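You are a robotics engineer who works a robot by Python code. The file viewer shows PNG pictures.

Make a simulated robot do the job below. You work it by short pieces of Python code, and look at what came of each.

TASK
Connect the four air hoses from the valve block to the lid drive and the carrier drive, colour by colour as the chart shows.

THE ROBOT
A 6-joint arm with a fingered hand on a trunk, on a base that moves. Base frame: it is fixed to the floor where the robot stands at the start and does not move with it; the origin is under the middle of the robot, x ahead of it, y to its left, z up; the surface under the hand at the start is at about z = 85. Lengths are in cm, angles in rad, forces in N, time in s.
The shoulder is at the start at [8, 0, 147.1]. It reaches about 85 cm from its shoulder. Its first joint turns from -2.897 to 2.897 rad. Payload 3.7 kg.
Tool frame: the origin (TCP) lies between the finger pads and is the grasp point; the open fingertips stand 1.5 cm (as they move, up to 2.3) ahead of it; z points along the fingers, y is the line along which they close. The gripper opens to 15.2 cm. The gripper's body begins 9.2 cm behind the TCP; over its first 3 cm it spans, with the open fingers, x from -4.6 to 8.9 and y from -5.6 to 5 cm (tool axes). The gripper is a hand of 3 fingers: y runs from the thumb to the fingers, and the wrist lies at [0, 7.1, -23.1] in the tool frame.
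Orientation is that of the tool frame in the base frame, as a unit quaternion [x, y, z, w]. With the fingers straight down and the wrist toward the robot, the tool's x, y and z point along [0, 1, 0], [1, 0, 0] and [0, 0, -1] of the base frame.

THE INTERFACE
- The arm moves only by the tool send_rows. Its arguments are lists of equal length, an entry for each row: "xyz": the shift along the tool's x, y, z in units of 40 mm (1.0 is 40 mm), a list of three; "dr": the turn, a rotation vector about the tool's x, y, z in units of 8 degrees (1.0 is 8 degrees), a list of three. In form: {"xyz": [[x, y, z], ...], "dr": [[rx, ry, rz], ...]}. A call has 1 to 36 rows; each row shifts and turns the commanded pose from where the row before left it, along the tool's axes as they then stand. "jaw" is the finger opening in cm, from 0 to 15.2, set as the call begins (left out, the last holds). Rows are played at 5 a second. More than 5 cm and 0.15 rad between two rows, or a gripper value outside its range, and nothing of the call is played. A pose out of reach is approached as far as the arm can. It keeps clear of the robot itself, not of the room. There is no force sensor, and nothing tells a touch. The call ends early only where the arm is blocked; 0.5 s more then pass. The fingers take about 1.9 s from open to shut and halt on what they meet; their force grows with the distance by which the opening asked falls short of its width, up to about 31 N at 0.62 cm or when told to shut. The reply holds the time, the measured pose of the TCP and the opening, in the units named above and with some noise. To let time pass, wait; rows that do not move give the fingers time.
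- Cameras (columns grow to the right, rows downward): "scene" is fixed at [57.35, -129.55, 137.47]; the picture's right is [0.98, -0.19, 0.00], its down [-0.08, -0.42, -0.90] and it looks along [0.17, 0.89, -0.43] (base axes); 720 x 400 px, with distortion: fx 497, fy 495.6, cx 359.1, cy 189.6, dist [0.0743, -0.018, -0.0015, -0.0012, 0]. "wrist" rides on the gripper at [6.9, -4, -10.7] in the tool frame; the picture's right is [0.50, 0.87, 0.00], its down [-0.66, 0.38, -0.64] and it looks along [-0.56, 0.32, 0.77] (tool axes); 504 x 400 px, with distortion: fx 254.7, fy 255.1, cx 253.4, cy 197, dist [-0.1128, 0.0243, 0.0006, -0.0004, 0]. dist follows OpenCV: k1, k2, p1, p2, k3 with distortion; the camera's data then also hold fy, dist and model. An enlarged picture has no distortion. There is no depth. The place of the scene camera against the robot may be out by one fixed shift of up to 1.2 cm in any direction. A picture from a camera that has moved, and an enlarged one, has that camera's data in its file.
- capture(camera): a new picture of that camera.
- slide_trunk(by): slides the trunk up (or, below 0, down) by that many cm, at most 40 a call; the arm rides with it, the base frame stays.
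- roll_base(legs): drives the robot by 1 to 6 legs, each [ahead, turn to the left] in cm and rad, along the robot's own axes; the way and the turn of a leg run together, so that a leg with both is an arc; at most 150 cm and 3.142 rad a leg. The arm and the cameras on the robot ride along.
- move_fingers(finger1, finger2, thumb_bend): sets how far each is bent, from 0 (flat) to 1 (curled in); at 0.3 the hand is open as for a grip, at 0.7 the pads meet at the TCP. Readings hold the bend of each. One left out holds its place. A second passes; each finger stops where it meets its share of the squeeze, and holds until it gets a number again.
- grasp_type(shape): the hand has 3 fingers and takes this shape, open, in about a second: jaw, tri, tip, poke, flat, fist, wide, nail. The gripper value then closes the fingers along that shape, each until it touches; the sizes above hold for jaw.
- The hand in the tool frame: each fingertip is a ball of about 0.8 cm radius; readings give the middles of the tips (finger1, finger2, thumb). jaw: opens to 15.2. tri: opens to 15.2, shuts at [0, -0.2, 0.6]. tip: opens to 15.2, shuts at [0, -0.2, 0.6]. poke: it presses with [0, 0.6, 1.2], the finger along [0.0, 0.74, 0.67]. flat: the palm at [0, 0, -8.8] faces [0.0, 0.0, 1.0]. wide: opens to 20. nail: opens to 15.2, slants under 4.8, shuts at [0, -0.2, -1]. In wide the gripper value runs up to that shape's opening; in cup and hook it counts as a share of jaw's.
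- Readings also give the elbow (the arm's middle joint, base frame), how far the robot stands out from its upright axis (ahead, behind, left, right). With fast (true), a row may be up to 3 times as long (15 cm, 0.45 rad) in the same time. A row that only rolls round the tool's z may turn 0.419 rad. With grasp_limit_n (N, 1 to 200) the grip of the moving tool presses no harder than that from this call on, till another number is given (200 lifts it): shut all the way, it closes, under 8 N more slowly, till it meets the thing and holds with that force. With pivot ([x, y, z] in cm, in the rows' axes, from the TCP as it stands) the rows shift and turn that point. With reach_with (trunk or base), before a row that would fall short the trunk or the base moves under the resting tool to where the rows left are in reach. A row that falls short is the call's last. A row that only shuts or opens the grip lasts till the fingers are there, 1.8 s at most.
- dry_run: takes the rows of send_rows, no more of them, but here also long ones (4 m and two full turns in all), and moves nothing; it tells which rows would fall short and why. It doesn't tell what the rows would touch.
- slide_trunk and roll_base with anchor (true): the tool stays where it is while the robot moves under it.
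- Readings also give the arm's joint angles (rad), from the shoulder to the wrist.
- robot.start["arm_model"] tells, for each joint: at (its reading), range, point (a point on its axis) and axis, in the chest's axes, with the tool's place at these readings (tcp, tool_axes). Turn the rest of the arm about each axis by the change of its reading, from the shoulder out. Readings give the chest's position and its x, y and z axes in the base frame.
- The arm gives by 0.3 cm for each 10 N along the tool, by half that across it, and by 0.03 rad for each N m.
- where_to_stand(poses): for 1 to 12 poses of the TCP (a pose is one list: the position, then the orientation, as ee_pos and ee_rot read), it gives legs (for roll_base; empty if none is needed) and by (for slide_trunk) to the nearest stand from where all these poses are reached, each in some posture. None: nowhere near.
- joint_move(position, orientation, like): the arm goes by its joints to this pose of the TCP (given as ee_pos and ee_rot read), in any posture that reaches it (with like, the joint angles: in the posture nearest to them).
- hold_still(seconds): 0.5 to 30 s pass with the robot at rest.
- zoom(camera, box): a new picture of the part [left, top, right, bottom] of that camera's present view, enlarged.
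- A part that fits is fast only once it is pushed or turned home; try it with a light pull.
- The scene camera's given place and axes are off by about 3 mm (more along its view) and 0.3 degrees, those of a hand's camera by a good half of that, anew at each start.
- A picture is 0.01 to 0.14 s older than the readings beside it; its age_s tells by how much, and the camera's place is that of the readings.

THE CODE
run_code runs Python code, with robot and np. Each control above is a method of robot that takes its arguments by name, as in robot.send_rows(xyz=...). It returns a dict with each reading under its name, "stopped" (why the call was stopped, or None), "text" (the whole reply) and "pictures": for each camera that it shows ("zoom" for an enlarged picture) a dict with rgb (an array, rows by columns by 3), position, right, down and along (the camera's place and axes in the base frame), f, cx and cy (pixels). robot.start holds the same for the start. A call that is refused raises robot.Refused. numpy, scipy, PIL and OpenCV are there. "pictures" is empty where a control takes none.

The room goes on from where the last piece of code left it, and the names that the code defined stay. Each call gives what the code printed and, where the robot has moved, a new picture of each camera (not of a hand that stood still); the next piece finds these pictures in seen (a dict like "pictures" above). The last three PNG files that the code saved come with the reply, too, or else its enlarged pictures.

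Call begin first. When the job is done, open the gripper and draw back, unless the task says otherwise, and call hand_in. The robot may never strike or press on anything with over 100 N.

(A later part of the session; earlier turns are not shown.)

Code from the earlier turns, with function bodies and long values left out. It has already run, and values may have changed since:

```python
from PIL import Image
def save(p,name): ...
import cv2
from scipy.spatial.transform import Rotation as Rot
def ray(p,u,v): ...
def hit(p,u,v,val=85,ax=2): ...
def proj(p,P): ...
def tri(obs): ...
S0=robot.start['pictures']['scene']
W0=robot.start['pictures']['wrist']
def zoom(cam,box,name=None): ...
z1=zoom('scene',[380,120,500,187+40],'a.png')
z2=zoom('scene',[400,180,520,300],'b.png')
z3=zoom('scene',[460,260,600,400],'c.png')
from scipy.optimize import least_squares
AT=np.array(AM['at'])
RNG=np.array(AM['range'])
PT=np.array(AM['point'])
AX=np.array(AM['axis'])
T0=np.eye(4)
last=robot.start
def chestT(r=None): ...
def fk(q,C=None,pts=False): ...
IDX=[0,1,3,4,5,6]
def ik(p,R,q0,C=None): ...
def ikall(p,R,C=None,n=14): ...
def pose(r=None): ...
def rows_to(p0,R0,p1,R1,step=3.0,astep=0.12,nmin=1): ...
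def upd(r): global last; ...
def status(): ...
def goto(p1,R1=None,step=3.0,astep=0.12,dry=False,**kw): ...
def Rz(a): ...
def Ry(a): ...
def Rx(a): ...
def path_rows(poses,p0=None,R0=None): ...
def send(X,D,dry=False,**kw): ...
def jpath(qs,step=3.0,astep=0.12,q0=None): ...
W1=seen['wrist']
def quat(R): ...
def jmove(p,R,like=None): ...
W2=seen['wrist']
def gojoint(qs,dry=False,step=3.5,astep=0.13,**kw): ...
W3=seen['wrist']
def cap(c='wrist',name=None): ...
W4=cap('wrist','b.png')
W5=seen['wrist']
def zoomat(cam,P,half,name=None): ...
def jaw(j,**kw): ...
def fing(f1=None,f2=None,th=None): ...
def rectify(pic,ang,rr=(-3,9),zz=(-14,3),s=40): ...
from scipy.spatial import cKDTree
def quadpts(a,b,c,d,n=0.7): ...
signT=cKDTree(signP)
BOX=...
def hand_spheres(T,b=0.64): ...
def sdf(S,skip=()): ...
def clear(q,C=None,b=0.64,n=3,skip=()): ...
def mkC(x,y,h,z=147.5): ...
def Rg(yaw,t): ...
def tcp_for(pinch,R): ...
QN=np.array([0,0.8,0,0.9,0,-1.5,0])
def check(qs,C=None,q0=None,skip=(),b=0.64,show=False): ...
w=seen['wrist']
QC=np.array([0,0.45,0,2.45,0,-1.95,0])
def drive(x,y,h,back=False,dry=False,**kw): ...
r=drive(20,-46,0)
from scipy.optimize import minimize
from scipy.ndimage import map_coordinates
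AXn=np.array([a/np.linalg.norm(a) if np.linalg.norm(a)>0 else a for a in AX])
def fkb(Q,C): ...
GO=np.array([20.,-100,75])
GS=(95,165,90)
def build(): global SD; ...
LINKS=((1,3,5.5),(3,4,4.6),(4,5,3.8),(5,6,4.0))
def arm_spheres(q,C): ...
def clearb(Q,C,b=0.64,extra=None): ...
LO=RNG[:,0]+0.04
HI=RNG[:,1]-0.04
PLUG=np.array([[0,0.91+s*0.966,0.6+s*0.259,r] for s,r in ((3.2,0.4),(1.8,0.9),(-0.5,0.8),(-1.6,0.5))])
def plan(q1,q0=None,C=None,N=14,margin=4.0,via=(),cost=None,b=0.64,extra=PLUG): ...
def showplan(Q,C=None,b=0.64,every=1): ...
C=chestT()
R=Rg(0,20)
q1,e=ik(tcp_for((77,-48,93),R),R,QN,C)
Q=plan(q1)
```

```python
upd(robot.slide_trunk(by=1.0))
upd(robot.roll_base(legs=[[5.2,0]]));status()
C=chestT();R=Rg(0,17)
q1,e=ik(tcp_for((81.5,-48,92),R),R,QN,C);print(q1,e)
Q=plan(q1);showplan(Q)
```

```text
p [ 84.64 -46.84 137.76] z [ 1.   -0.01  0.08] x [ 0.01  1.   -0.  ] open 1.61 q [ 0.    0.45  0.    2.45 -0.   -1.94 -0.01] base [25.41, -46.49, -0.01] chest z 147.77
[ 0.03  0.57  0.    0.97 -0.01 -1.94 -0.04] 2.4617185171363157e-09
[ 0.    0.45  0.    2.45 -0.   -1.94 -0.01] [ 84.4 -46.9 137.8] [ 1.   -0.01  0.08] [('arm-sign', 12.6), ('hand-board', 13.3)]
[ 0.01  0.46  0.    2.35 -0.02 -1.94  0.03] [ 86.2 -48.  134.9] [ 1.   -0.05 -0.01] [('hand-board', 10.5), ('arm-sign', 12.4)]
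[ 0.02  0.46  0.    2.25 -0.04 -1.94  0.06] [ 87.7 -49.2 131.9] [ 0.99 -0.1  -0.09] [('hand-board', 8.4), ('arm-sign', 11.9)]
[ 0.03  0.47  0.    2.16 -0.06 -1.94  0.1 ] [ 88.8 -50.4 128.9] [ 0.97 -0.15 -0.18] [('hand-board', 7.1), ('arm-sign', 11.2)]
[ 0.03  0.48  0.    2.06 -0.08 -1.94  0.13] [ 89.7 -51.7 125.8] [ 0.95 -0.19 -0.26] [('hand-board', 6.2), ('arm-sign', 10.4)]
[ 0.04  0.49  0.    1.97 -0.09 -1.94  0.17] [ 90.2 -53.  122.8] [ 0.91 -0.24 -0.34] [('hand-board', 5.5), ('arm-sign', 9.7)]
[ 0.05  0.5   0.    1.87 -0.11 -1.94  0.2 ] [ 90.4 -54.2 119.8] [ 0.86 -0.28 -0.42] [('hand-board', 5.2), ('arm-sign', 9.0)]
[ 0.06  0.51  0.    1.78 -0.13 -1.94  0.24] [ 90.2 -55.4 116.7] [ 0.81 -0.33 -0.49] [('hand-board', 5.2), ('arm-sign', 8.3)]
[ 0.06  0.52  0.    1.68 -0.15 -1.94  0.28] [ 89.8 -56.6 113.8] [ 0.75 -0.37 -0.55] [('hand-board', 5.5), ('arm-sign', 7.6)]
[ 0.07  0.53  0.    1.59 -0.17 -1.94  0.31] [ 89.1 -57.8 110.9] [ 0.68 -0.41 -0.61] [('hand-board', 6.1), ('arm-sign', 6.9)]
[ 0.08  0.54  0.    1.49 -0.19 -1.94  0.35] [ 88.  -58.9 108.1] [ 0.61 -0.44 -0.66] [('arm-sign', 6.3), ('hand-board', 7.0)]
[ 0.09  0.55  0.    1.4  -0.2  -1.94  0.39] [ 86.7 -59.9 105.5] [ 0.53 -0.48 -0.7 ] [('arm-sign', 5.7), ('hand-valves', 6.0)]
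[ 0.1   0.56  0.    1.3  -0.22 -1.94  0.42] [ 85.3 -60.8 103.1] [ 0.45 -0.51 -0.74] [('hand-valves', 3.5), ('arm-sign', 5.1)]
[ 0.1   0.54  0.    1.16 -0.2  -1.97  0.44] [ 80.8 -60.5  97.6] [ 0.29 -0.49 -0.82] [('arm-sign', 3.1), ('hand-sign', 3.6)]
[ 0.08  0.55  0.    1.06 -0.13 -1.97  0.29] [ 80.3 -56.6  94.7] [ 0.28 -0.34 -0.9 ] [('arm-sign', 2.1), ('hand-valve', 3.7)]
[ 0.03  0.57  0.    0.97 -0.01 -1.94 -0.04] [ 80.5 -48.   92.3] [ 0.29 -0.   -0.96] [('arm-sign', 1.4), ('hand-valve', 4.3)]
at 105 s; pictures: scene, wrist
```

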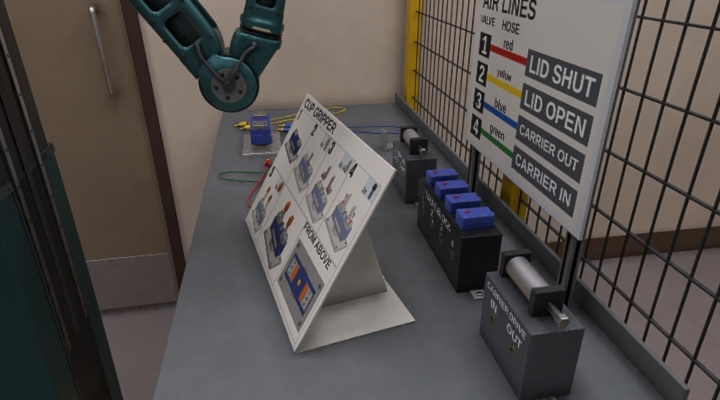

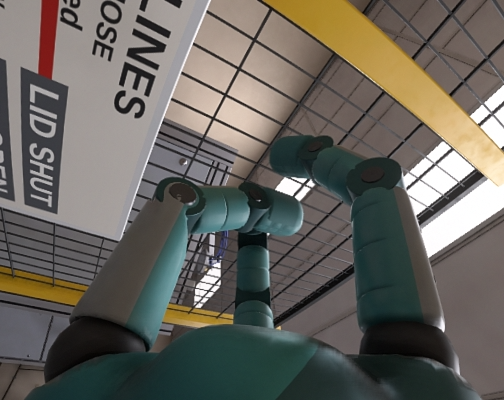

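```python
def plan(q1,q0=None,C=None,N=18,margin=4.0,via=(),cost=None,b=0.64,extra=PLUG,ws=1.5):
    q0=np.array(last['joint angles']) if q0 is None else np.array(q0);C=chestT() if C is None else C;q1=np.array(q1)
    K=np.array([q0,*via,q1]);s=np.linspace(0,len(K)-1,N+2)
    Q=np.array([np.interp(s,np.arange(len(K)),K[:,j]) for j in range(7)]).T
    W=np.array([1.5,1.5,1,0.7,0.7,0.5])
    d0=clearb(q0,C,b,extra)[0][0];d1=clearb(q1,C,b,extra)[0][0]
    u=np.linspace(0,1,N+2)[1:-1,None]
    M=np.minimum(margin,np.minimum(d0+12*u,d1+12*(1-u)));M=np.repeat(M,7,0)
    def cst(Q):
        d,p,R=clearb(Q,C,b,extra);c=(np.maximum(0,M-d)**2).sum(1)*0.03
        return c+(cost(p,R,Q) if cost else 0)
    def f(x):
        Z=Q.copy();Z[1:-1,IDX]=x.reshape(N,6)
        dq=np.diff(Z[:,IDX],axis=0)*W;v=(dq**2).sum()*N*ws;g=2*(dq[:-1]-dq[1:])*W*N*ws
        B=np.repeat(Z[1:-1,None],7,1);h=1e-4
        for k,j in enumerate(IDX):B[:,k+1,j]+=h
        c=cst(B.reshape(-1,7)).reshape(N,7)
        return v+c[:,0].sum(),(g+(c[:,1:]-c[:,:1])/h).ravel()
    lo=np.minimum(LO,np.minimum(q0,q1));hi=np.maximum(HI,np.maximum(q0,q1))
    s=minimize(f,Q[1:-1][:,IDX].ravel(),jac=True,method='L-BFGS-B',bounds=list(zip(np.tile(lo[IDX],N),np.tile(hi[IDX],N))),options=dict(maxiter=200))
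    Q[1:-1,IDX]=s.x.reshape(N,6)
    return Q
R=Rg(0,30);q1,e=ik(tcp_for((83,-48,99),R),R,QN,C);print(q1,e)
Q=plan(q1);showplan(Q,every=2);check(Q[1:])
```

```text
[ 0.03  0.42  0.    1.44 -0.01 -2.01 -0.04] 0.7266534200884677
[ 0.    0.45  0.    2.45 -0.   -1.94 -0.01] [ 84.4 -46.9 137.8] [ 1.   -0.01  0.08] [('arm-sign', 12.6), ('hand-board', 13.3)]
[ 0.01  0.45  0.    2.34 -0.   -1.95 -0.01] [ 86.1 -47.  134. ] [ 1.   -0.01 -0.03] [('hand-board', 10.4), ('arm-sign', 12.5)]
[ 0.01  0.44  0.    2.24 -0.   -1.95 -0.01] [ 87.4 -47.2 130. ] [ 0.99 -0.01 -0.14] [('hand-board', 8.8), ('arm-sign', 11.7)]
[ 0.01  0.44  0.    2.14 -0.   -1.96 -0.02] [ 88.3 -47.3 126. ] [ 0.97 -0.01 -0.25] [('hand-board', 7.9), ('arm-sign', 10.8)]
[ 0.01  0.44  0.    2.04 -0.   -1.97 -0.02] [ 88.7 -47.5 121.9] [ 0.93 -0.01 -0.36] [('hand-board', 7.4), ('arm-sign', 9.9)]
[ 0.02  0.44  0.    1.94 -0.   -1.98 -0.02] [ 88.7 -47.6 117.7] [ 0.89 -0.01 -0.46] [('hand-board', 7.3), ('arm-sign', 9.0)]
[ 0.02  0.44  0.    1.83 -0.01 -1.98 -0.03] [ 88.2 -47.8 113.6] [ 0.83 -0.01 -0.56] [('hand-board', 7.7), ('hand-sign', 7.8)]
[ 0.02  0.43  0.    1.73 -0.01 -1.99 -0.03] [ 87.3 -47.9 109.6] [ 0.76 -0.01 -0.65] [('hand-sign', 6.3), ('arm-sign', 7.4)]
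[ 0.03  0.43  0.    1.63 -0.01 -2.   -0.03] [ 86.  -48.  105.7] [ 0.69 -0.01 -0.73] [('hand-sign', 4.8), ('hand-valves', 6.6)]
[ 0.03  0.43  0.    1.53 -0.01 -2.01 -0.04] [ 84.3 -48.1 102. ] [ 0.6 -0.  -0.8] [('hand-valves', 3.4), ('hand-sign', 3.5)]
min clear [('hand-sign', 2.7), ('hand-valves', 3.0), ('arm-sign', 3.3), ('hand-valve', 4.1), ('hand-board', 7.3)] end [ 82.18 -48.01  98.6 ] z [ 0.52 -0.   -0.85] zmin 98.6
at 105 s; pictures: none, as the robot has not moved
```

```python
Q[:,5]=np.maximum(Q[:,5],-1.97)
r=gojoint(Q[1:-2],step=2.5)
print(clear(np.array(last['joint angles'])))
```

```text
p [ 85.74 -48.02 104.44] z [ 0.67 -0.01 -0.74] x [ 0.    1.   -0.01] open 1.67 q [ 0.03  0.43  0.    1.58 -0.01 -1.97 -0.04] base [25.38, -46.49, -0.01] chest z 147.75
[('hand-sign', 4.4), ('hand-valves', 5.2), ('arm-sign', 6.2)]
at 109 s; pictures: scene, wrist
```

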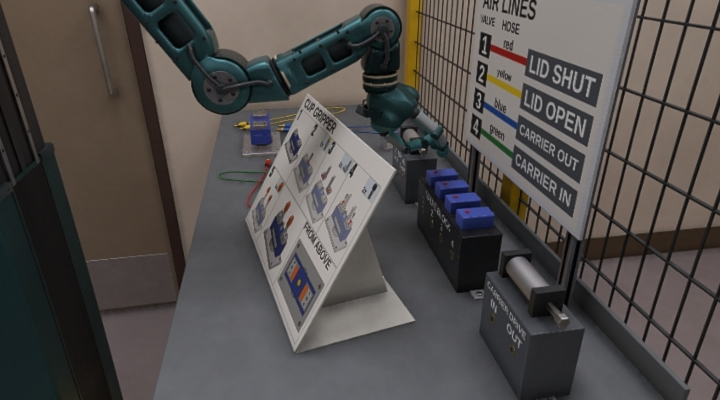

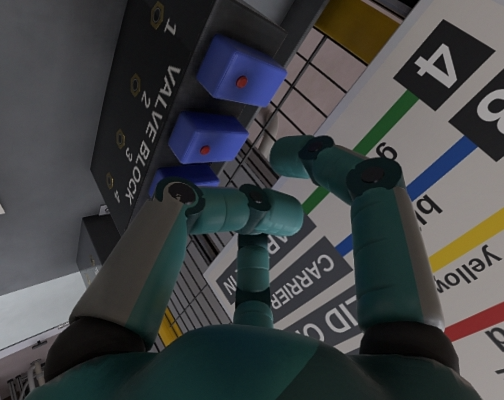

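```python
WA=seen['wrist']
ZA=zoom('wrist',[90,0,190,200],'b.png')
Z=zoom('scene',[190,0,460,160]);im=cv2.resize(Z['rgb'],None,fx=2,fy=2,interpolation=cv2.INTER_CUBIC)
T,A=arm_spheres(np.array(last['joint angles']),chestT())
H=hand_spheres(T)
for s in np.vstack([A[12::2],H[-7:]]):
    u,v=proj(Z,s[:3]);d=(s[:3]-Z['position'])@Z['along'];cv2.circle(im,(int(2*u),int(2*v)),int(2*s[3]*Z['f']/d),(255,255,0),1)
Image.fromarray(im).save('a.png')
```

```text
at 109 s; pictures: b.png, a.png
```

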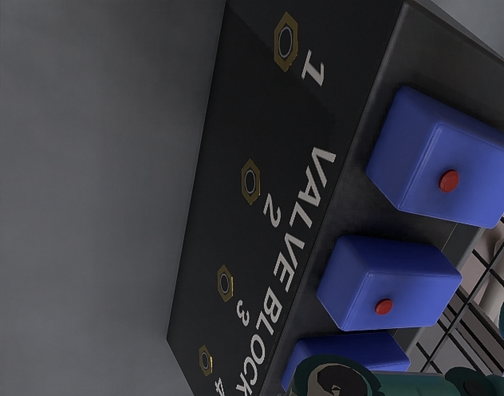

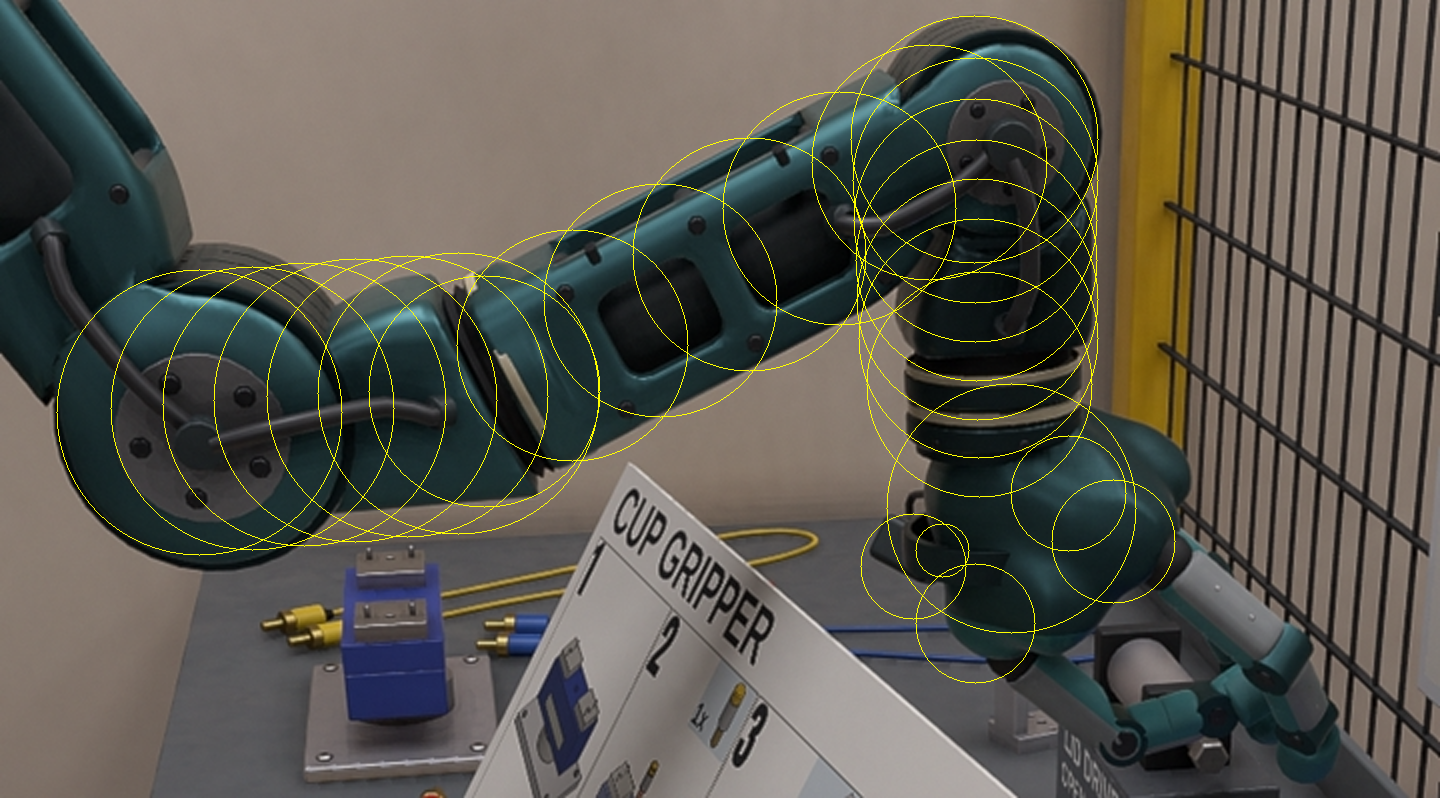

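```python
vp=[(286,40),(250,181),(225,283),(206,360)];sp=[(238,98),(266,143),(297,192),(333,247)]
for a,b in zip(vp,sp):print(tri([(ZA,*a),(z2,*b)]))
print('corners',tri([(ZA,167,340),(z2,352,373)]),tri([(ZA,405,2),(z1,283,214)]))
C=chestT();R=Rg(0,20)
q1,e=ik(tcp_for((81.8,-48,93),R),R,QN,C);print(q1,e)
Q=plan(q1,N=8);showplan(Q);check(Q[1:])
```

```text
(array([ 85.91, -45.09,  90.66]), array([0.4, 0.4]))
(array([ 85.87, -50.69,  90.65]), array([0.38, 0.38]))
(array([ 85.84, -56.23,  90.68]), array([0.35, 0.35]))
(array([ 85.86, -61.79,  90.67]), array([0.35, 0.35]))
corners (array([ 85.95, -65.38,  85.37]), array([0.4, 0.4])) (array([ 85.91, -41.73,  96.17]), array([0.38, 0.38]))
[ 0.03  0.53  0.    1.06 -0.01 -1.95 -0.04] 2.105401678546679e-14
[ 0.03  0.43  0.    1.58 -0.01 -1.97 -0.04] [ 85.7 -47.9 104.3] [ 0.67 -0.01 -0.74] [('hand-sign', 4.4), ('hand-valves', 5.2)]
[ 0.01  0.44  0.    1.56  0.04 -1.97 -0.09] [ 85.6 -45.7 103.8] [ 0.66  0.08 -0.75] [('hand-sign', 4.6), ('hand-valves', 4.7)]
[ 0.    0.44  0.    1.53  0.08 -1.97 -0.15] [ 85.3 -43.5 103.4] [ 0.63  0.16 -0.76] [('hand-valves', 4.2), ('hand-sign', 4.7)]
[-0.01  0.44  0.    1.51  0.12 -1.97 -0.21] [ 85.  -41.3 103.1] [ 0.61  0.25 -0.75] [('hand-valves', 3.9), ('hand-sign', 4.8)]
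[-0.03  0.45  0.    1.49  0.16 -1.97 -0.26] [ 84.3 -39.2 102.5] [ 0.57  0.32 -0.76] [('hand-valves', 3.5), ('hand-sign', 4.3)]
[-0.04  0.42  0.    1.42  0.18 -1.97 -0.3 ] [ 81.8 -38.   99.4] [ 0.48  0.37 -0.79] [('hand-valves', 3.4), ('arm-sign', 3.7)]
[-0.04  0.44  0.    1.36  0.17 -1.97 -0.32] [ 81.5 -37.9  98.4] [ 0.45  0.37 -0.81] [('arm-sign', 3.2), ('hand-valves', 3.6)]
[-0.03  0.47  0.    1.29  0.16 -1.97 -0.31] [ 81.4 -38.3  97.4] [ 0.42  0.35 -0.84] [('arm-sign', 2.8), ('hand-valve', 3.5)]
[-0.01  0.49  0.    1.17  0.07 -1.97 -0.2 ] [ 80.6 -42.6  94.6] [ 0.37  0.2  -0.91] [('arm-sign', 1.9), ('hand-valve', 3.9)]
[ 0.03  0.53  0.    1.06 -0.01 -1.95 -0.04] [ 80.7 -48.   93.3] [ 0.34  0.   -0.94] [('arm-sign', 1.5), ('hand-valve', 4.1)]
min clear [('arm-sign', 1.5), ('hand-valves', 3.0), ('hand-valve', 3.3), ('hand-sign', 3.7), ('hand-lidc', 4.8)] end [ 80.74 -48.    93.25] z [ 0.34  0.   -0.94] zmin 93.3
at 109 s; pictures: none, as the robot has not moved
```

```python
BOX.update(valve=((85.6,95),(-65.7,-41.3),(85,96.2)),valves=((86.6,94),(-64.5,-42),(95,99.5)),
 lid=((85.6,94),(-32.5,-19),(85,96.2)),lidc=((87,93),(-36,-19),(95,101)),car=((85.6,94),(-88,-74.5),(85,96.2)),carc=((87,93),(-92,-74.5),(95,100.5)),board=((96.5,101),(-77,-30),(102,133)))
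build()
qn=np.array(last['joint angles'])
qa=qn.copy();qa[0]=0.27;qa[1]=0.5;qa[3]=1.45
qb=qn.copy();qb[0]=-0.3;qb[1]=0.52;qb[3]=1.36
qc=qn.copy();qc[0]=0.52;qc[1]=0.68;qc[3]=1.05
check([qa,qc,qa,qn,qb])
for q in (qa,qb,qc):print(fk(q)[:3,3],fk(q)[:3,2])
```

```text
min clear [('hand-sign', -2.4), ('hand-lidc', 0.6), ('arm-sign', 2.0), ('hand-valves', 2.1), ('hand-carc', 4.6)] end [ 83.85 -30.71 101.51] z [ 0.54  0.18 -0.82] zmin 100.3
[ 84.83 -60.83 103.49] [ 0.61 -0.15 -0.78]
[ 83.85 -30.71 101.51] [ 0.54  0.18 -0.82]
[ 79.98 -73.44 100.29] [ 0.39 -0.21 -0.9 ]
at 109 s; pictures: none, as the robot has not moved
```

```python
qa=qn.copy();qa[0]=0.27;qa[1]=0.6;qa[3]=1.4;qa[5]=-1.95
qb=qn.copy();qb[0]=-0.3;qb[1]=0.58;qb[3]=1.36;qb[5]=-1.97
qm=qn.copy();qm[1]=0.56;qm[3]=1.42
check([qm,qa,qm,qb])
for q in (qa,qb):print(fk(q)[:3,3],fk(q)[:3,2],clear(q))
```

```text
min clear [('hand-lidc', 3.1), ('hand-valves', 4.8), ('hand-board', 5.1), ('arm-sign', 5.4), ('hand-sign', 6.1)] end [ 86.5  -29.91 104.82] z [ 0.59  0.2  -0.78] zmin 104.8
[ 88.68 -61.93 107.56] [ 0.66 -0.17 -0.73] [('hand-board', 5.5), ('hand-sign', 6.1), ('hand-valves', 7.5)]
[ 86.5  -29.91 104.82] [ 0.59  0.2  -0.78] [('hand-lidc', 3.1), ('arm-sign', 5.4), ('hand-board', 7.4)]
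at 109 s; pictures: none, as the robot has not moved
```

```python
PORT={'v1':[85.9,-45.1,90.6],'v2':[85.9,-50.7,90.6],'v3':[85.9,-56.2,90.6],'v4':[85.9,-61.8,90.6],'lo':[85.9,-23,90.7],'ls':[85.9,-29.2,90.7],'ci':[85.9,-78.3,90.4],'co':[85.9,-84.3,90.4]}
VIEWS=[]
def portviews(minh=34):
    w=cap('wrist');out={}
    for k,P in PORT.items():
        d=(np.array(P)-w['position'])
        if d@w['along']<0.4*np.linalg.norm(d):continue
        u,v=proj(w,P)
        if not(12<u<492 and 12<v<388):continue
        hw=minh*504/400
        uu=np.clip(u,hw,504-hw);vv=np.clip(v,minh,400-minh)
        out[k]=zoom('wrist',[uu-hw,vv-minh,uu+hw,vv+minh])
    VIEWS.append(out);return w,out
def rectx(pic,P,half=2.0,s=50):
    # the face plane x=P[0], as seen from the robot: right = -y, down = -z
    a=np.arange(-half,half,1/s)+0.5/s;A,B=np.meshgrid(a,a)
    Pw=np.stack([np.full_like(A,P[0]),P[1]-A,P[2]-B],-1)
    d=Pw-pic['position'];zc=d@pic['along']
    U=(d@pic['right'])/zc*pic['f']+pic['cx'];V=(d@pic['down'])/zc*pic['f']+pic['cy']
    return cv2.remap(pic['rgb'],U.astype(np.float32),V.astype(np.float32),cv2.INTER_CUBIC)
w0,o0=portviews()
gojoint([qm,qa],step=2.5);wa,oa=portviews();save(wa,'a.png')
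gojoint([qm,qb],step=2.5);wb,ob=portviews()
def sheet(views,name='b.png',gain=2.0):
    rows=[]
    for o in views:
        row=[]
        for k,P in PORT.items():
            im=np.clip(rectx(o[k],P,2,40).astype(float)*gain,0,255).astype(np.uint8) if k in o else np.zeros((160,160,3),np.uint8)
            im=np.ascontiguousarray(im);cv2.drawMarker(im,(80,80),(0,255,0),cv2.MARKER_CROSS,10);cv2.putText(im,k,(3,14),0,0.5,(255,255,0));row.append(im)
        rows.append(np.hstack(row))
    Image.fromarray(np.vstack(rows)).save(name)
sheet(VIEWS)
```

```text
p [ 88.72 -61.93 107.51] z [ 0.66 -0.17 -0.73] x [ 0.24  0.97 -0.01] open 1.67 q [ 0.27  0.59  0.    1.41 -0.   -1.95 -0.04] base [25.38, -46.49, -0.01] chest z 147.74
p [ 86.68 -30.07 104.82] z [ 0.59  0.19 -0.79] x [-0.31  0.95 -0.01] open 1.66 q [-0.3   0.58  0.    1.35 -0.01 -1.96 -0.03] base [25.38, -46.49, -0.01] chest z 147.82
at 115 s; pictures: scene, wrist, a.png, b.png
```

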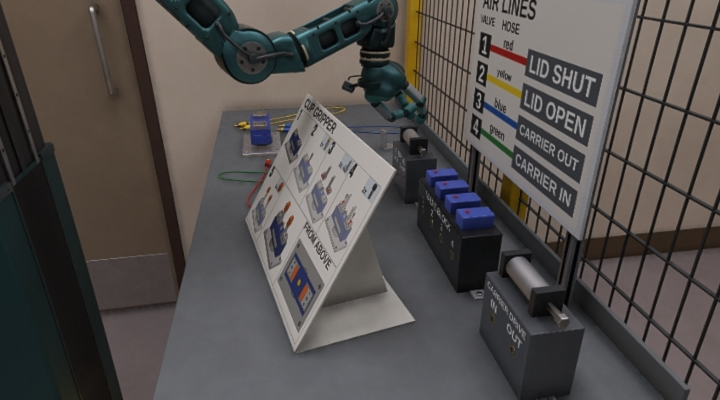

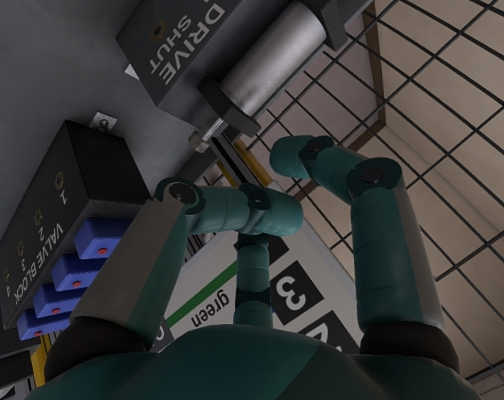

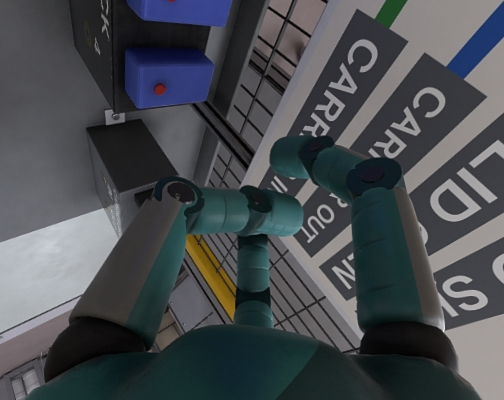

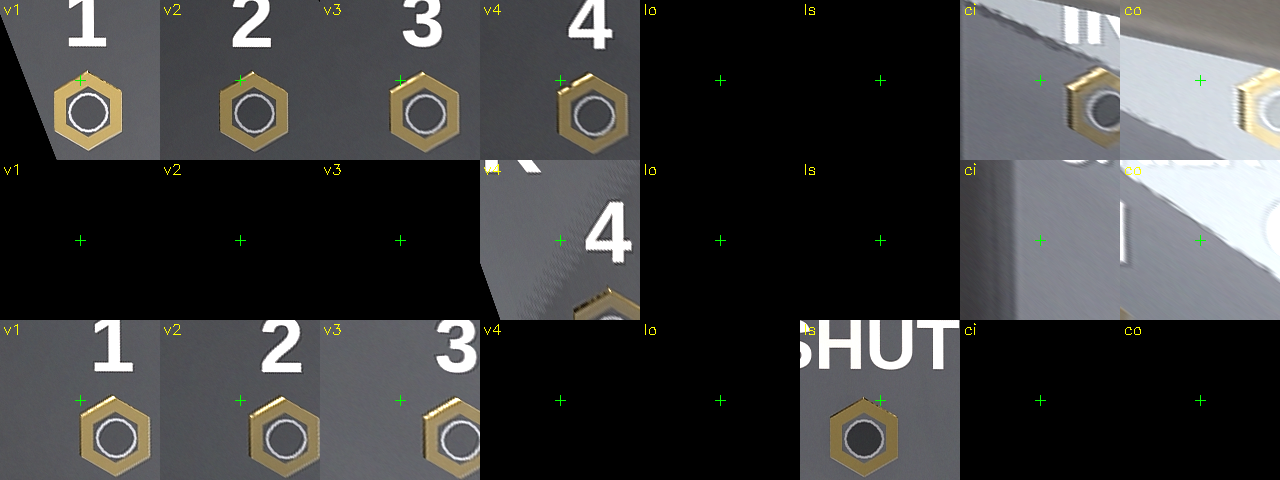

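```python
def findport(pic,P,half=2.5,s=50):
    im=rectx(pic,P,half,s).astype(np.float32);g=im.mean(2);br=im[...,0]-im[...,2]
    n=int(1.15*s);a=(np.arange(-n,n+1))/s;A,B=np.meshgrid(a,a);r=np.hypot(A,B)
    hx=np.maximum(np.abs(A),np.maximum(np.abs(A*.5+B*.866),np.abs(A*.5-B*.866)))
    t1=((hx<0.84)&(hx>0.57)).astype(np.float32);t1=cv2.GaussianBlur(t1,(0,0),1.5)
    m1=cv2.matchTemplate(br,t1,cv2.TM_CCOEFF_NORMED)
    k=int(0.56*s);t2=np.exp(-((r-0.475)/0.04)**2).astype(np.float32)[n-k:n+k+1,n-k:n+k+1]
    m2=cv2.matchTemplate(im[...,2],t2,cv2.TM_CCOEFF_NORMED)[n-k:-(n-k),n-k:-(n-k)]
    m=m1+m2;iy,ix=np.unravel_index(m.argmax(),m.shape)
    Q=np.array([P[0],P[1]-((ix+n+0.5)/s-half),P[2]-((iy+n+0.5)/s-half)])
    return Q,float(m1[iy,ix]),float(m2[iy,ix])
for k in ('v1','v2','v3','v4','ls','ci'):
    obs=[]
    for o in VIEWS:
        if k in o:
            Pq,a,b=findport(o[k],np.array(PORT[k])+[-0.3,-0.3,-0.5],3)
            print(k,Pq,round(a,2),round(b,2),o[k]['position'])
            if a>0.6:obs.append((o[k],*proj(o[k],Pq)))
    if len(obs)>1:print('   =>',tri(obs))
```

```text
v1 [ 85.6  -45.17  90.37] 0.93 0.54 [ 75.66 -40.85 109.48]
v1 [ 85.6  -45.47  90.23] 0.87 0.7 [ 75.04 -26.44 110.6 ]
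   => (array([ 85.43, -45.11,  90.63]), array([0.03, 0.03]))
v2 [ 85.6  -50.77  90.35] 0.92 0.58 [ 75.66 -40.85 109.48]
v2 [ 85.6  -51.15  90.21] 0.84 0.72 [ 75.04 -26.44 110.6 ]
   => (array([ 85.39, -50.59,  90.69]), array([0.03, 0.03]))
v3 [ 85.6  -56.37  90.33] 0.89 0.66 [ 75.66 -40.85 109.48]
v3 [ 85.6  -56.87  90.17] 0.8 0.77 [ 75.04 -26.44 110.6 ]
   => (array([ 85.33, -56.  ,  90.77]), array([0.04, 0.04]))
v4 [ 85.6  -62.01  90.29] 0.84 0.69 [ 75.66 -40.85 109.48]
v4 [ 85.6  -62.57  89.45] 0.7 0.91 [ 80.2  -52.74 112.65]
   => (array([ 85.56, -62.24,  90.12]), array([0.13, 0.13]))
ls [ 85.6  -28.73  90.31] 0.94 0.7 [ 75.04 -26.44 110.6 ]
ci [ 85.6  -78.85  90.23] 0.74 0.74 [ 75.66 -40.85 109.48]
ci [ 85.6  -80.17  89.27] 0.41 0.74 [ 80.2  -52.74 112.65]
at 115 s; pictures: none, as the robot has not moved
```

```python
PORT={'v1':[85.4,-45.1,90.66],'v2':[85.4,-50.6,90.66],'v3':[85.4,-56.08,90.66],'v4':[85.4,-61.6,90.66],'lo':[85.4,-22.7,90.66],'ls':[85.4,-28.7,90.66],'ci':[85.4,-78.2,90.66],'co':[85.4,-84.2,90.66]}
obs=[(z2,sp[i],PORT['v%d'%(i+1)]) for i in range(4)]+[(z1,(221,209),PORT['ls'])]
# wrist-only points also seen by the scene camera
Pq,e=tri([(W0,206,100),(W3,217,110),(W4,281,224)]);print('sign foot',Pq,e);obs.append((S0,(247,221),Pq))
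Pq,e=tri([(W0,348,277),(W3,139,277)]);print('sign top',Pq,e);obs.append((S0,(307,93),Pq))
Pq,e=tri([(W4,115,224),(W5,251,131)]);print('sign foot2',Pq,e);obs.append((S0,(297,352),Pq))
def shifted(p,x):
    q=dict(p);R=Rot.from_rotvec(x[3:]).as_matrix();q['position']=p['position']+x[:3]
    for k in ('right','down','along'):q[k]=R@p[k]
    return q
def res(x):
    out=[]
    for p,uv,P in obs:
        o,r=ray(shifted(p,x),*uv);d=np.array(P)-o;out+=list((d-r*(d@r))/(0.1 if p is not S0 else 0.3))
    return np.r_[out,x[:3]/0.8,x[3:]/0.005]
s=least_squares(res,np.zeros(6));SX=s.x;print(SX[:3],np.degrees(SX[3:]),s.fun.round(1))
SC=lambda p:shifted(p,SX)
print('top corners',tri([(SC(S0),307,93),(W0,348,277),(W3,139,277)]),tri([(W5,278,238),(SC(S0),396,172)]))
for k,(p,uv) in dict(ci=(z3,(255,170)),co=(z3,(310,256)),lo=(z1,(196,174)),ls=(z1,(221,209))).items():print(k,hit(SC(p),*uv,85.4,0),hit(SC(p),*uv,90.66,2))
```

```text
sign foot [ 50.   -33.51  85.51] [0.17 0.18 0.34]
sign top [ 65.44 -31.26 110.4 ] [0.4 0.4]
sign foot2 [ 53.85 -72.31  88.91] [0.08 0.08]
[-1.27  0.74  1.53] [-0.78  0.82 -0.64] [  0.6  -0.3  -0.1   1.4  -0.5   0.1   2.   -0.8  -0.    2.1  -1.   -0.1  -2.9   0.9   0.   -0.5  -0.5  -0.9   2.2  -1.7  -5.4 -11.6   7.5   7.5
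  -1.6   0.9   1.9  -2.7   2.9  -2.2]
top corners (array([ 64.7 , -31.  , 111.27]), array([0.8 , 0.31, 0.95])) (array([ 72.22, -71.2 , 111.72]), array([0.13, 0.13]))
ci [ 85.4  -77.24  89.84] [ 84.91 -78.1   90.66]
co [ 85.4  -83.25  89.78] [ 84.88 -84.06  90.66]
lo [ 85.4  -23.91  90.95] [ 85.58 -23.27  90.66]
ls [ 85.4  -29.77  91.13] [ 85.69 -28.79  90.66]
at 115 s; pictures: none, as the robot has not moved
```

```python
obs=obs[:6]
Pq,e=tri([(W1,234,35),(W2,166,50)])
s=least_squares(res,np.zeros(6));SX=s.x;print(SX[:3],np.degrees(SX[3:]),s.fun.round(1))
print('top corners',tri([(SC(S0),307,93),(W0,348,277)]),tri([(W5,278,238),(SC(S0),396,172)]),'foot',tri([(W5,251,131),(SC(S0),297,352),(W4,115,224)]))
for k,(p,uv) in dict(ci=(z3,(255,170)),co=(z3,(310,256)),lo=(z1,(196,174)),ls=(z1,(221,209))).items():print(k,hit(SC(p),*uv,85.4,0),hit(SC(p),*uv,90.66,2))
C=chestT()
for y in (-45.1,-61.6):
  for x in (81.4,83.2):
    R=Rg(0,15);q1,e=ik(tcp_for((x,y,90.66),R),R,QN,C);print(x,y,q1,round(e,2),clear(q1,n=4))
```

```text
[-0.29  0.13  0.16] [-0.21  0.15  0.31] [ 0.4 -0.2 -0.1  0.4 -0.   0.2  0.4  0.   0.3 -0.2  0.2  0.2 -0.9 -0.1 -0.8 -0.6  0.3  0.7 -0.4  0.2  0.2 -0.7  0.5  1.1]
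top corners (array([ 64.47, -30.44, 111.59]), array([0.01, 0.01])) (array([ 72.56, -71.45, 111.43]), array([0.1, 0.1])) foot (array([ 57.97, -74.55,  85.71]), array([0.21, 0.05, 0.21]))
ci [ 85.4  -78.12  90.48] [ 85.29 -78.32  90.66]
co [ 85.4  -84.15  90.53] [ 85.32 -84.28  90.66]
lo [ 85.4  -22.76  90.61] [ 85.37 -22.88  90.66]
ls [ 85.4  -29.01  90.89] [ 85.54 -28.51  90.66]
81.4 -45.1 [-0.03  0.63  0.    0.8   0.01 -1.86  0.03] 0.0 [('arm-sign', 1.5), ('hand-valve', 2.9), ('hand-valves', 4.1), ('hand-table', 4.9)]
83.2 -45.1 [-0.03  0.74  0.    0.57  0.01 -1.75  0.02] 0.0 [('hand-valve', 1.1), ('hand-valves', 2.3), ('arm-sign', 3.3), ('hand-table', 4.9)]
81.4 -61.6 [ 0.3   0.8   0.    0.46 -0.13 -1.68 -0.29] 0.0 [('hand-sign', 2.2), ('arm-sign', 2.8), ('hand-valve', 2.9), ('hand-valves', 4.1)]
83.2 -61.6 [ 0.29  0.9   0.    0.24 -0.12 -1.53 -0.27] 0.74 [('hand-valve', 1.6), ('hand-valves', 2.8), ('hand-sign', 3.3), ('arm-sign', 4.3)]
at 115 s; pictures: none, as the robot has not moved
```

```python
signP=np.vstack([quadpts((50.2,-33.3,85),(58.0,-74.6,85),(72.8,-71.6,111.7),(64.7,-30.4,111.7)),
   quadpts((69.3,-37,85),(75.3,-64,85),(68,-65.5,105),(62.5,-38,105))])
signT=cKDTree(signP)
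BOX.update(valve=((85.4,95),(-65.5,-41.3),(85,96.1)),lid=((85.4,94),(-32.2,-19.3),(85,96.1)),car=((85.3,94),(-87.8,-74.7),(85,96.1)))
build()
R=Rg(0,15);q1,e=ik(tcp_for((81.4,-45.1,90.66),R),R,QN,C)
R2=Rg(0,22);qv,e=ik(tcp_for((79,-33,94),R2),R2,QN,C);print(qv,e)
Q=plan(q1,N=10,via=[qv],margin=3);showplan(Q);check(Q[1:])
```

```text
[-0.31  0.47  0.    1.21  0.1  -1.98  0.33] 7.424871294576756e-11
[-0.3   0.58  0.    1.35 -0.01 -1.96 -0.03] [ 86.7 -29.9 104.8] [ 0.59  0.19 -0.78] [('hand-lidc', 3.1), ('arm-sign', 5.3)]
[-0.31  0.59  0.    1.32  0.06 -1.95 -0.12] [ 85.8 -27.3 104.4] [ 0.54  0.3  -0.79] [('hand-lidc', 2.6), ('arm-sign', 5.2)]
[-0.31  0.55  0.    1.2   0.1  -1.97 -0.19] [ 80.8 -26.7  98.6] [ 0.37  0.35 -0.86] [('hand-lid', 2.8), ('hand-lidc', 3.1)]
[-0.29  0.54  0.    1.12  0.1  -1.97 -0.19] [ 78.9 -28.6  95.6] [ 0.29  0.31 -0.9 ] [('arm-sign', 2.6), ('hand-lid', 3.3)]
[-0.25  0.56  0.    1.05  0.07 -1.97 -0.16] [ 78.9 -31.3  94.4] [ 0.27  0.25 -0.93] [('arm-sign', 2.2), ('hand-lid', 3.6)]
[-0.21  0.58  0.    1.    0.03 -1.97 -0.1 ] [ 79.7 -35.3  93.8] [ 0.28  0.14 -0.95] [('arm-sign', 2.3), ('hand-valve', 3.8)]
[-0.19  0.6   0.    0.97  0.04 -1.97 -0.08] [ 80.1 -36.1  93.9] [ 0.27  0.14 -0.95] [('arm-sign', 2.6), ('hand-valve', 3.1)]
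[-0.16  0.61  0.    0.93  0.05 -1.97 -0.07] [ 80.  -36.9  93.7] [ 0.25  0.14 -0.96] [('arm-sign', 2.6), ('hand-valve', 2.8)]
[-0.14  0.63  0.    0.89  0.06 -1.97 -0.06] [ 79.9 -38.1  93.3] [ 0.23  0.13 -0.96] [('arm-sign', 2.6), ('hand-valve', 2.7)]
[-0.11  0.64  0.    0.86  0.06 -1.97 -0.05] [ 79.7 -39.5  93. ] [ 0.21  0.11 -0.97] [('arm-sign', 2.6), ('hand-valve', 3.0)]
[-0.07  0.64  0.    0.83  0.04 -1.94 -0.01] [ 79.6 -42.2  92.1] [ 0.21  0.06 -0.98] [('arm-sign', 2.2), ('hand-valve', 3.2)]
[-0.03  0.63  0.    0.8   0.01 -1.86  0.03] [ 80.4 -45.1  91. ] [ 0.26 -0.   -0.97] [('arm-sign', 1.5), ('hand-valve', 2.7)]
min clear [('hand-lidc', 0.9), ('arm-sign', 1.5), ('hand-lid', 2.7), ('hand-valve', 2.7), ('hand-valves', 3.8)] end [ 80.37 -45.1   91.  ] z [ 0.26 -0.   -0.97] zmin 91.0
at 115 s; pictures: none, as the robot has not moved
```

```python
def plan(q1,q0=None,C=None,N=10,margin=4.0,via=(),cost=None,b=0.64,extra=PLUG,ws=1.0,sub=4):
    q0=np.array(last['joint angles']) if q0 is None else np.array(q0);C=chestT() if C is None else C;q1=np.array(q1)
    K=np.array([q0,*via,q1]);s=np.linspace(0,len(K)-1,N+2)
    Q=np.array([np.interp(s,np.arange(len(K)),K[:,j]) for j in range(7)]).T
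    W=np.array([1.5,1.5,1,0.7,0.7,0.5])
    d0=clearb(q0,C,b,extra)[0][0];d1=clearb(q1,C,b,extra)[0][0]
    n=(N+1)*sub-1;u=np.arange(1,n+1)/(n+1)
    A=np.array([np.interp(u*(N+1),np.arange(N+2),e) for e in np.eye(N+2)]).T
    M=np.minimum(margin,np.minimum(d0+8*u[:,None],d1+8*(1-u[:,None])));M=np.repeat(M,7,0)
    def cst(Q):
        d,p,R=clearb(Q,C,b,extra);c=(np.maximum(0,M-d)**2).sum(1)*0.02
        return c+(cost(p,R,Q) if cost else 0)
    def f(x):
        Z=Q.copy();Z[1:-1,IDX]=x.reshape(N,6)
        dq=np.diff(Z[:,IDX],axis=0)*W;v=(dq**2).sum()*N*ws;g=2*(dq[:-1]-dq[1:])*W*N*ws
        B=np.repeat((A@Z)[:,None],7,1);h=1e-4
        for k,j in enumerate(IDX):B[:,k+1,j]+=h
        c=cst(B.reshape(-1,7)).reshape(n,7)
        return v+c[:,0].sum(),(g+(A.T@((c[:,1:]-c[:,:1])/h))[1:-1]).ravel()
    lo=np.minimum(LO,np.minimum(q0,q1));hi=np.maximum(HI,np.maximum(q0,q1))
    s=minimize(f,Q[1:-1][:,IDX].ravel(),jac=True,method='L-BFGS-B',bounds=list(zip(np.tile(lo[IDX],N),np.tile(hi[IDX],N))),options=dict(maxiter=200))
    Q[1:-1,IDX]=s.x.reshape(N,6)
    return Q
def check(qs,C=None,q0=None,skip=(),b=0.64):
    P,Q=jpath(qs,1.5,0.08,q0);best={}
    for q in Q:
        for k,v in clear(q,C,b,6,skip):
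            if v<best.get(k,99):best[k]=v
    o=sorted(best.items(),key=lambda x:x[1])
    print('min clear',o[:5]);return o[0][1]
Q=plan(q1,N=10,via=[qv],margin=3);showplan(Q);m=check(Q[1:])
if m>=1.3:
    gojoint(Q[1:],step=2.0)
    w,o=portviews()
    for k in o:print(k,findport(o[k],PORT[k]))
    Z=zoom('scene',[250,40,500,260]);save(Z,'a.png')
```

```text
[-0.3   0.58  0.    1.35 -0.01 -1.96 -0.03] [ 86.7 -29.9 104.8] [ 0.59  0.19 -0.78] [('hand-lidc', 3.1), ('arm-sign', 5.3)]
[-0.31  0.6   0.    1.32  0.07 -1.96 -0.12] [ 85.8 -26.7 104.9] [ 0.53  0.32 -0.78] [('hand-lidc', 3.1), ('arm-sign', 5.4)]
[-0.32  0.61  0.    1.29  0.15 -1.97 -0.21] [ 84.3 -23.8 104.8] [ 0.45  0.44 -0.78] [('hand-lidc', 3.0), ('arm-sign', 5.4)]
[-0.33  0.61  0.    1.24  0.22 -1.97 -0.29] [ 82.3 -21.8 103.7] [ 0.36  0.52 -0.77] [('hand-lidc', 2.9), ('arm-sign', 5.0)]
[-0.31  0.6   0.    1.17  0.24 -1.97 -0.32] [ 80.5 -22.3 101.1] [ 0.29  0.53 -0.8 ] [('hand-lidc', 3.1), ('arm-sign', 4.2)]
[-0.29  0.6   0.    1.09  0.22 -1.97 -0.32] [ 79.6 -24.2  98.7] [ 0.24  0.49 -0.84] [('hand-lid', 3.5), ('arm-sign', 3.6)]
[-0.26  0.6   0.    1.02  0.21 -1.97 -0.31] [ 78.6 -26.2  96.6] [ 0.2   0.45 -0.87] [('arm-sign', 3.1), ('hand-lid', 3.5)]
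[-0.23  0.61  0.    0.95  0.19 -1.97 -0.28] [ 78.3 -28.5  95.2] [ 0.18  0.41 -0.9 ] [('arm-sign', 2.8), ('hand-lid', 3.6)]
[-0.19  0.63  0.    0.9   0.16 -1.97 -0.23] [ 78.7 -31.7  94.2] [ 0.18  0.33 -0.92] [('arm-sign', 2.7), ('hand-lid', 3.9)]
[-0.14  0.64  0.    0.87  0.11 -1.97 -0.14] [ 79.5 -35.9  93.6] [ 0.2   0.23 -0.95] [('arm-sign', 2.8), ('hand-valve', 3.1)]
[-0.09  0.64  0.    0.83  0.06 -1.94 -0.05] [ 79.6 -40.5  92.4] [ 0.21  0.11 -0.97] [('arm-sign', 2.3), ('hand-valve', 3.0)]
[-0.03  0.63  0.    0.8   0.01 -1.86  0.03] [ 80.4 -45.1  91. ] [ 0.26 -0.   -0.97] [('arm-sign', 1.5), ('hand-valve', 2.7)]
min clear [('arm-sign', 1.5), ('hand-lidc', 2.7), ('hand-valve', 2.7), ('hand-lid', 3.4), ('hand-valves', 3.9)]
p [ 80.4  -45.34  91.14] z [ 0.26  0.   -0.97] x [-0.  1. -0.] open 1.66 q [-0.03  0.63  0.    0.8   0.01 -1.87  0.02] base [25.38, -46.49, -0.01] chest z 147.81
v1 (array([ 85.4 , -45.07,  90.69]), 0.5403465032577515, 0.3134596049785614)
v2 (array([ 85.4 , -50.57,  90.75]), 0.39723193645477295, 0.31918612122535706)
v3 (array([ 85.4 , -55.95,  90.75]), 0.403781920671463, 0.30119243264198303)
v4 (array([ 85.4 , -61.45,  90.79]), 0.8655069470405579, 0.3898906409740448)
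ci (array([ 85.4 , -77.57,  90.83]), 0.4322158396244049, 0.15793132781982422)
co (array([ 85.4 , -84.29,  91.01]), 0.20400282740592957, 0.08679158985614777)
at 120 s; pictures: scene, wrist, a.png
```

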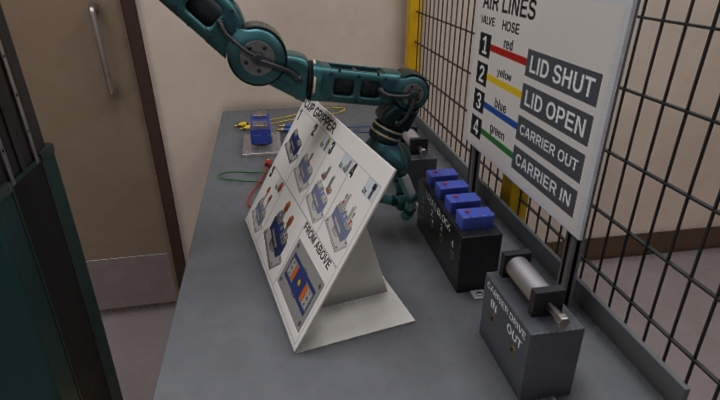

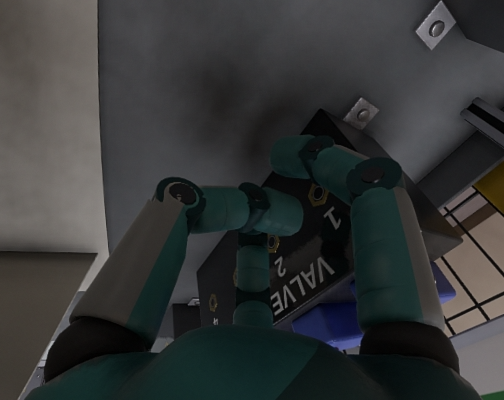

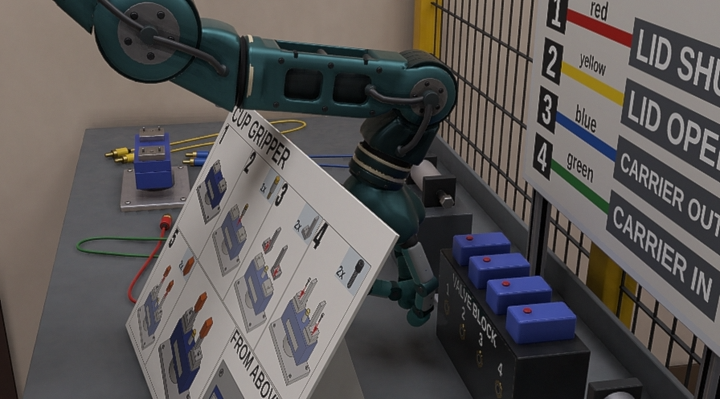

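```python
QIN=Q.copy()
gojoint(QIN[::-1][1:-3],step=2.0)
for zc in (147.8,140,132,125):
  C=mkC(25.4,-46.5,-0.01,zc);print('chest',zc)
  for P,yaw,t in (((59.6,-3.5,98),90,20),((59.6,-3.5,86),90,15),((61,8,94),85,30),((62,18,104),80,50),((62,20,120),75,70),((62,15,150),65,90)):
    R=Rg(yaw,t);q,e=ik(tcp_for(P,R),R,QN,C);print('  ',P,q,round(e,1),clear(q,C,0.62,3,skip=('table',)))
```

```text
p [ 82.38 -21.63 103.6 ] z [ 0.36  0.52 -0.78] x [-0.6   0.76  0.23] open 1.66 q [-0.33  0.61  0.    1.23  0.22 -1.97 -0.28] base [25.38, -46.49, -0.01] chest z 147.77
chest 147.8
   (59.6, -3.5, 98) [-1.    0.6   0.    1.12 -0.21 -2.01 -0.64] 0.2 [('hand-lever', -0.2), ('hand-wbox', 4.6), ('hand-fix', 9.3)]
   (59.6, -3.5, 86) [-1.03  0.82  0.    0.24 -0.23 -1.39 -0.47] 1.5 [('hand-lever', -0.1), ('hand-wbox', 1.5), ('arm-lever', 2.4)]
   (61, 8, 94) [-1.07  0.95  0.    0.24 -0.08 -1.29 -0.39] 1.7 [('hand-fix', -1.1), ('hand-lever', 2.7), ('hand-wbox', 5.5)]
   (62, 18, 104) [-1.1   1.06  0.    0.24  0.05 -1.11 -0.32] 1.0 [('hand-fix', 6.5), ('hand-lever', 10.3), ('arm-lever', 14.5)]
   (62, 20, 120) [-1.11  0.82  0.    1.15  0.1  -1.45 -0.19] 0.0 [('hand-fix', 19.8), ('arm-sign', 20.5), ('hand-lever', 20.5)]
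   (62, 15, 150) [-1.14  1.03  0.    1.72  0.   -1.88 -0.  ] 0.0 [('arm-sign', 25.3), ('arm-lever', 32.5), ('hand-wall', 37.4)]
chest 140
   (59.6, -3.5, 98) [-0.99  0.85  0.    0.82 -0.21 -2.01 -0.71] 5.5 [('hand-lever', 0.1), ('hand-wbox', 1.3), ('hand-fix', 6.3)]
   (59.6, -3.5, 86) [-1.03  0.7   0.    0.79 -0.23 -1.86 -0.58] 0.0 [('hand-lever', -0.8), ('hand-wbox', 0.9), ('arm-lever', 1.4)]
   (61, 8, 94) [-1.06  0.92  0.    0.6  -0.07 -1.69 -0.43] 0.0 [('hand-fix', -0.8), ('hand-lever', 2.2), ('hand-wbox', 5.3)]
   (62, 18, 104) [-1.1   1.01  0.    0.67  0.05 -1.51 -0.31] 0.0 [('hand-fix', 6.5), ('hand-lever', 10.7), ('hand-wbox', 14.6)]
   (62, 20, 120) [-1.11  0.92  0.    1.26  0.1  -1.66 -0.17] 0.0 [('arm-sign', 17.9), ('hand-fix', 19.8), ('hand-lever', 20.5)]
   (62, 15, 150) [-1.14  1.24  0.    1.61  0.   -1.97 -0.  ] 0.0 [('arm-sign', 24.8), ('arm-lever', 30.6), ('arm-wbox', 36.8)]
chest 132
   (59.6, -3.5, 98) [-0.97  0.53  0.    1.57 -0.21 -2.01 -0.8 ] 10.4 [('hand-lever', -1.2), ('hand-wbox', 0.2), ('arm-lever', 3.9)]
   (59.6, -3.5, 86) [-1.02  0.82  0.    0.78 -0.25 -2.01 -0.65] 2.9 [('hand-lever', -2.0), ('arm-lever', -1.1), ('hand-wbox', -0.5)]
   (61, 8, 94) [-1.06  0.91  0.    0.93 -0.08 -2.   -0.46] 0.0 [('hand-fix', -0.8), ('hand-lever', 2.2), ('hand-wbox', 5.3)]
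   (62, 18, 104) [-1.1   1.05  0.    0.88  0.05 -1.76 -0.29] 0.0 [('hand-fix', 6.5), ('hand-lever', 10.7), ('hand-wbox', 14.6)]
   (62, 20, 120) [-1.11  1.06  0.    1.28  0.1  -1.82 -0.15] 0.0 [('arm-sign', 16.6), ('arm-lever', 19.8), ('hand-fix', 19.8)]
   (62, 15, 150) [-1.14  1.46  0.    1.42  0.   -2.01 -0.  ] 0.1 [('arm-sign', 24.0), ('arm-lever', 29.8), ('arm-fix', 36.0)]
chest 125
   (59.6, -3.5, 98) [-0.97  0.5   0.    1.81 -0.24 -2.01 -0.83] 14.0 [('hand-lever', -1.7), ('hand-wbox', -0.0), ('arm-lever', 3.1)]
   (59.6, -3.5, 86) [-1.03  1.2   0.    0.24 -0.25 -2.01 -0.61] 5.3 [('hand-lever', -2.8), ('arm-lever', -0.4), ('hand-wbox', -0.4)]
   (61, 8, 94) [-1.06  1.18  0.    0.6  -0.08 -2.01 -0.48] 2.7 [('hand-fix', 0.2), ('hand-lever', 2.7), ('hand-wbox', 5.4)]
   (62, 18, 104) [-1.1   1.15  0.    0.93  0.06 -1.91 -0.28] 0.0 [('hand-fix', 6.5), ('hand-lever', 10.7), ('arm-lever', 13.8)]
   (62, 20, 120) [-1.11  1.21  0.    1.23  0.11 -1.92 -0.14] 0.0 [('arm-sign', 16.0), ('arm-lever', 17.9), ('hand-fix', 19.8)]
   (62, 15, 150) [-1.14  1.68  0.    1.18  0.   -1.98 -0.  ] 0.0 [('arm-sign', 23.2), ('arm-lever', 30.4), ('arm-wbox', 36.6)]
at 124 s; pictures: scene, wrist
```

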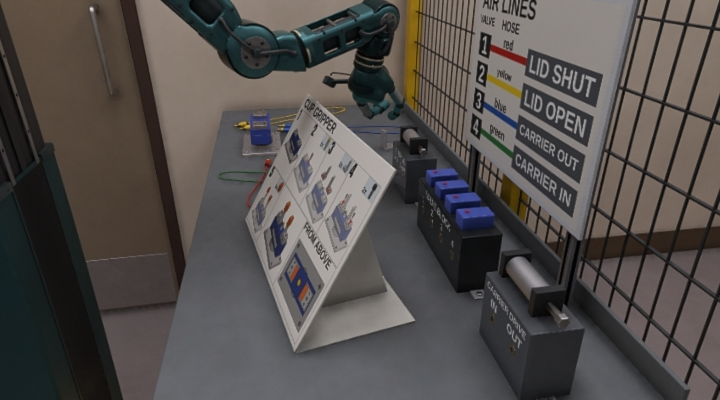

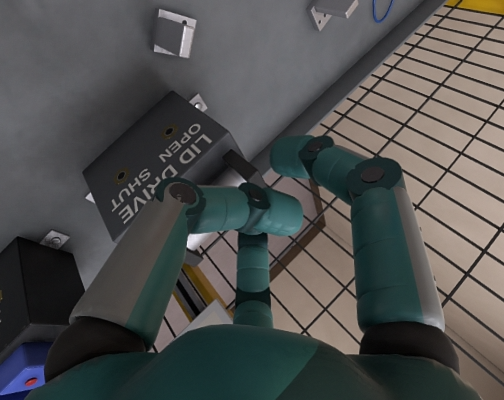

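```python
w,o=portviews();WL=w
for k in ('lo','ls'):print(k,findport(o[k],PORT[k]))
print('bracket base',[hit(w,*uv,85.3) for uv in ((159,9),(196,19),(189,57),(155,52))])
print('lever ends',tri([(W1,196,68),(W2,149,18)]),hit(W1,183,75,99.8),hit(W1,204,67,99.8),hit(W1,232,134,99.8),hit(W1,214,141,99.8),hit(W2,68,19,99.8),hit(W2,149,19,99.8))
C=chestT();R=Rg(90,20);q1,e=ik(tcp_for((55.6,-3.5,101),R),R,QN,C);print(q1,e)
R=Rg(90,25);q1,e=ik(tcp_for((55.6,-2.5,101),R),R,QN,C);print(q1,e)
Q=plan(q1,margin=5);showplan(Q,every=2);m=check(Q[1:])
```

```text
lo (array([ 85.4 , -22.57,  90.85]), 0.9151675701141357, 0.5845537185668945)
ls (array([ 85.4 , -28.43,  90.85]), 0.923515796661377, 0.6046159267425537)
bracket base [array([ 78.9 , -15.83,  85.3 ]), array([ 81.53, -13.12,  85.3 ]), array([ 84.06, -15.71,  85.3 ]), array([ 81.55, -18.35,  85.3 ])]
lever ends (array([ 64.66,  -5.66, 101.4 ]), array([0.03, 0.03])) [65.31 -6.99 99.8 ] [65.38 -5.16 99.8 ] [72.51 -5.25 99.8 ] [72.47 -7.19 99.8 ] [73.26 -5.32 99.8 ] [65.29 -5.4  99.8 ]
[-1.05  0.51  0.    1.3  -0.18 -2.01 -0.62] 3.8123203494176305
[-1.05  0.47  0.    1.39 -0.14 -2.01 -0.6 ] 2.492363878161046
[-0.33  0.61  0.    1.23  0.22 -1.97 -0.28] [ 82.3 -21.7 103.5] [ 0.36  0.52 -0.78] [('hand-lidc', 2.7), ('arm-sign', 4.9)]
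[-0.46  0.61  0.    1.29  0.18 -1.96 -0.35] [ 79.7 -15.1 105.4] [ 0.32  0.58 -0.75] [('arm-sign', 5.7), ('hand-lever', 6.0)]
[-0.6   0.61  0.    1.35  0.14 -1.95 -0.42] [ 75.8  -8.9 107.1] [ 0.26  0.64 -0.72] [('hand-lever', 5.4), ('arm-sign', 7.0)]
[-0.74  0.59  0.    1.39  0.09 -1.96 -0.48] [ 70.3  -4.  107.1] [ 0.17  0.67 -0.72] [('hand-lever', 5.4), ('arm-sign', 9.4)]
[-0.88  0.57  0.    1.42  0.04 -1.96 -0.55] [ 64.   -0.4 106.4] [ 0.08  0.67 -0.74] [('hand-lever', 5.2), ('hand-wbox', 11.6)]
[-1.    0.51  0.    1.41 -0.05 -1.99 -0.61] [ 57.6  -0.5 102.4] [-0.01  0.58 -0.82] [('hand-lever', 5.2), ('hand-fix', 7.6)]
min clear [('hand-lidc', 3.2), ('hand-lever', 4.1), ('arm-sign', 5.0), ('hand-lid', 6.8), ('hand-sign', 7.5)]
at 124 s; pictures: 154_zoom.png, 155_zoom.png
```

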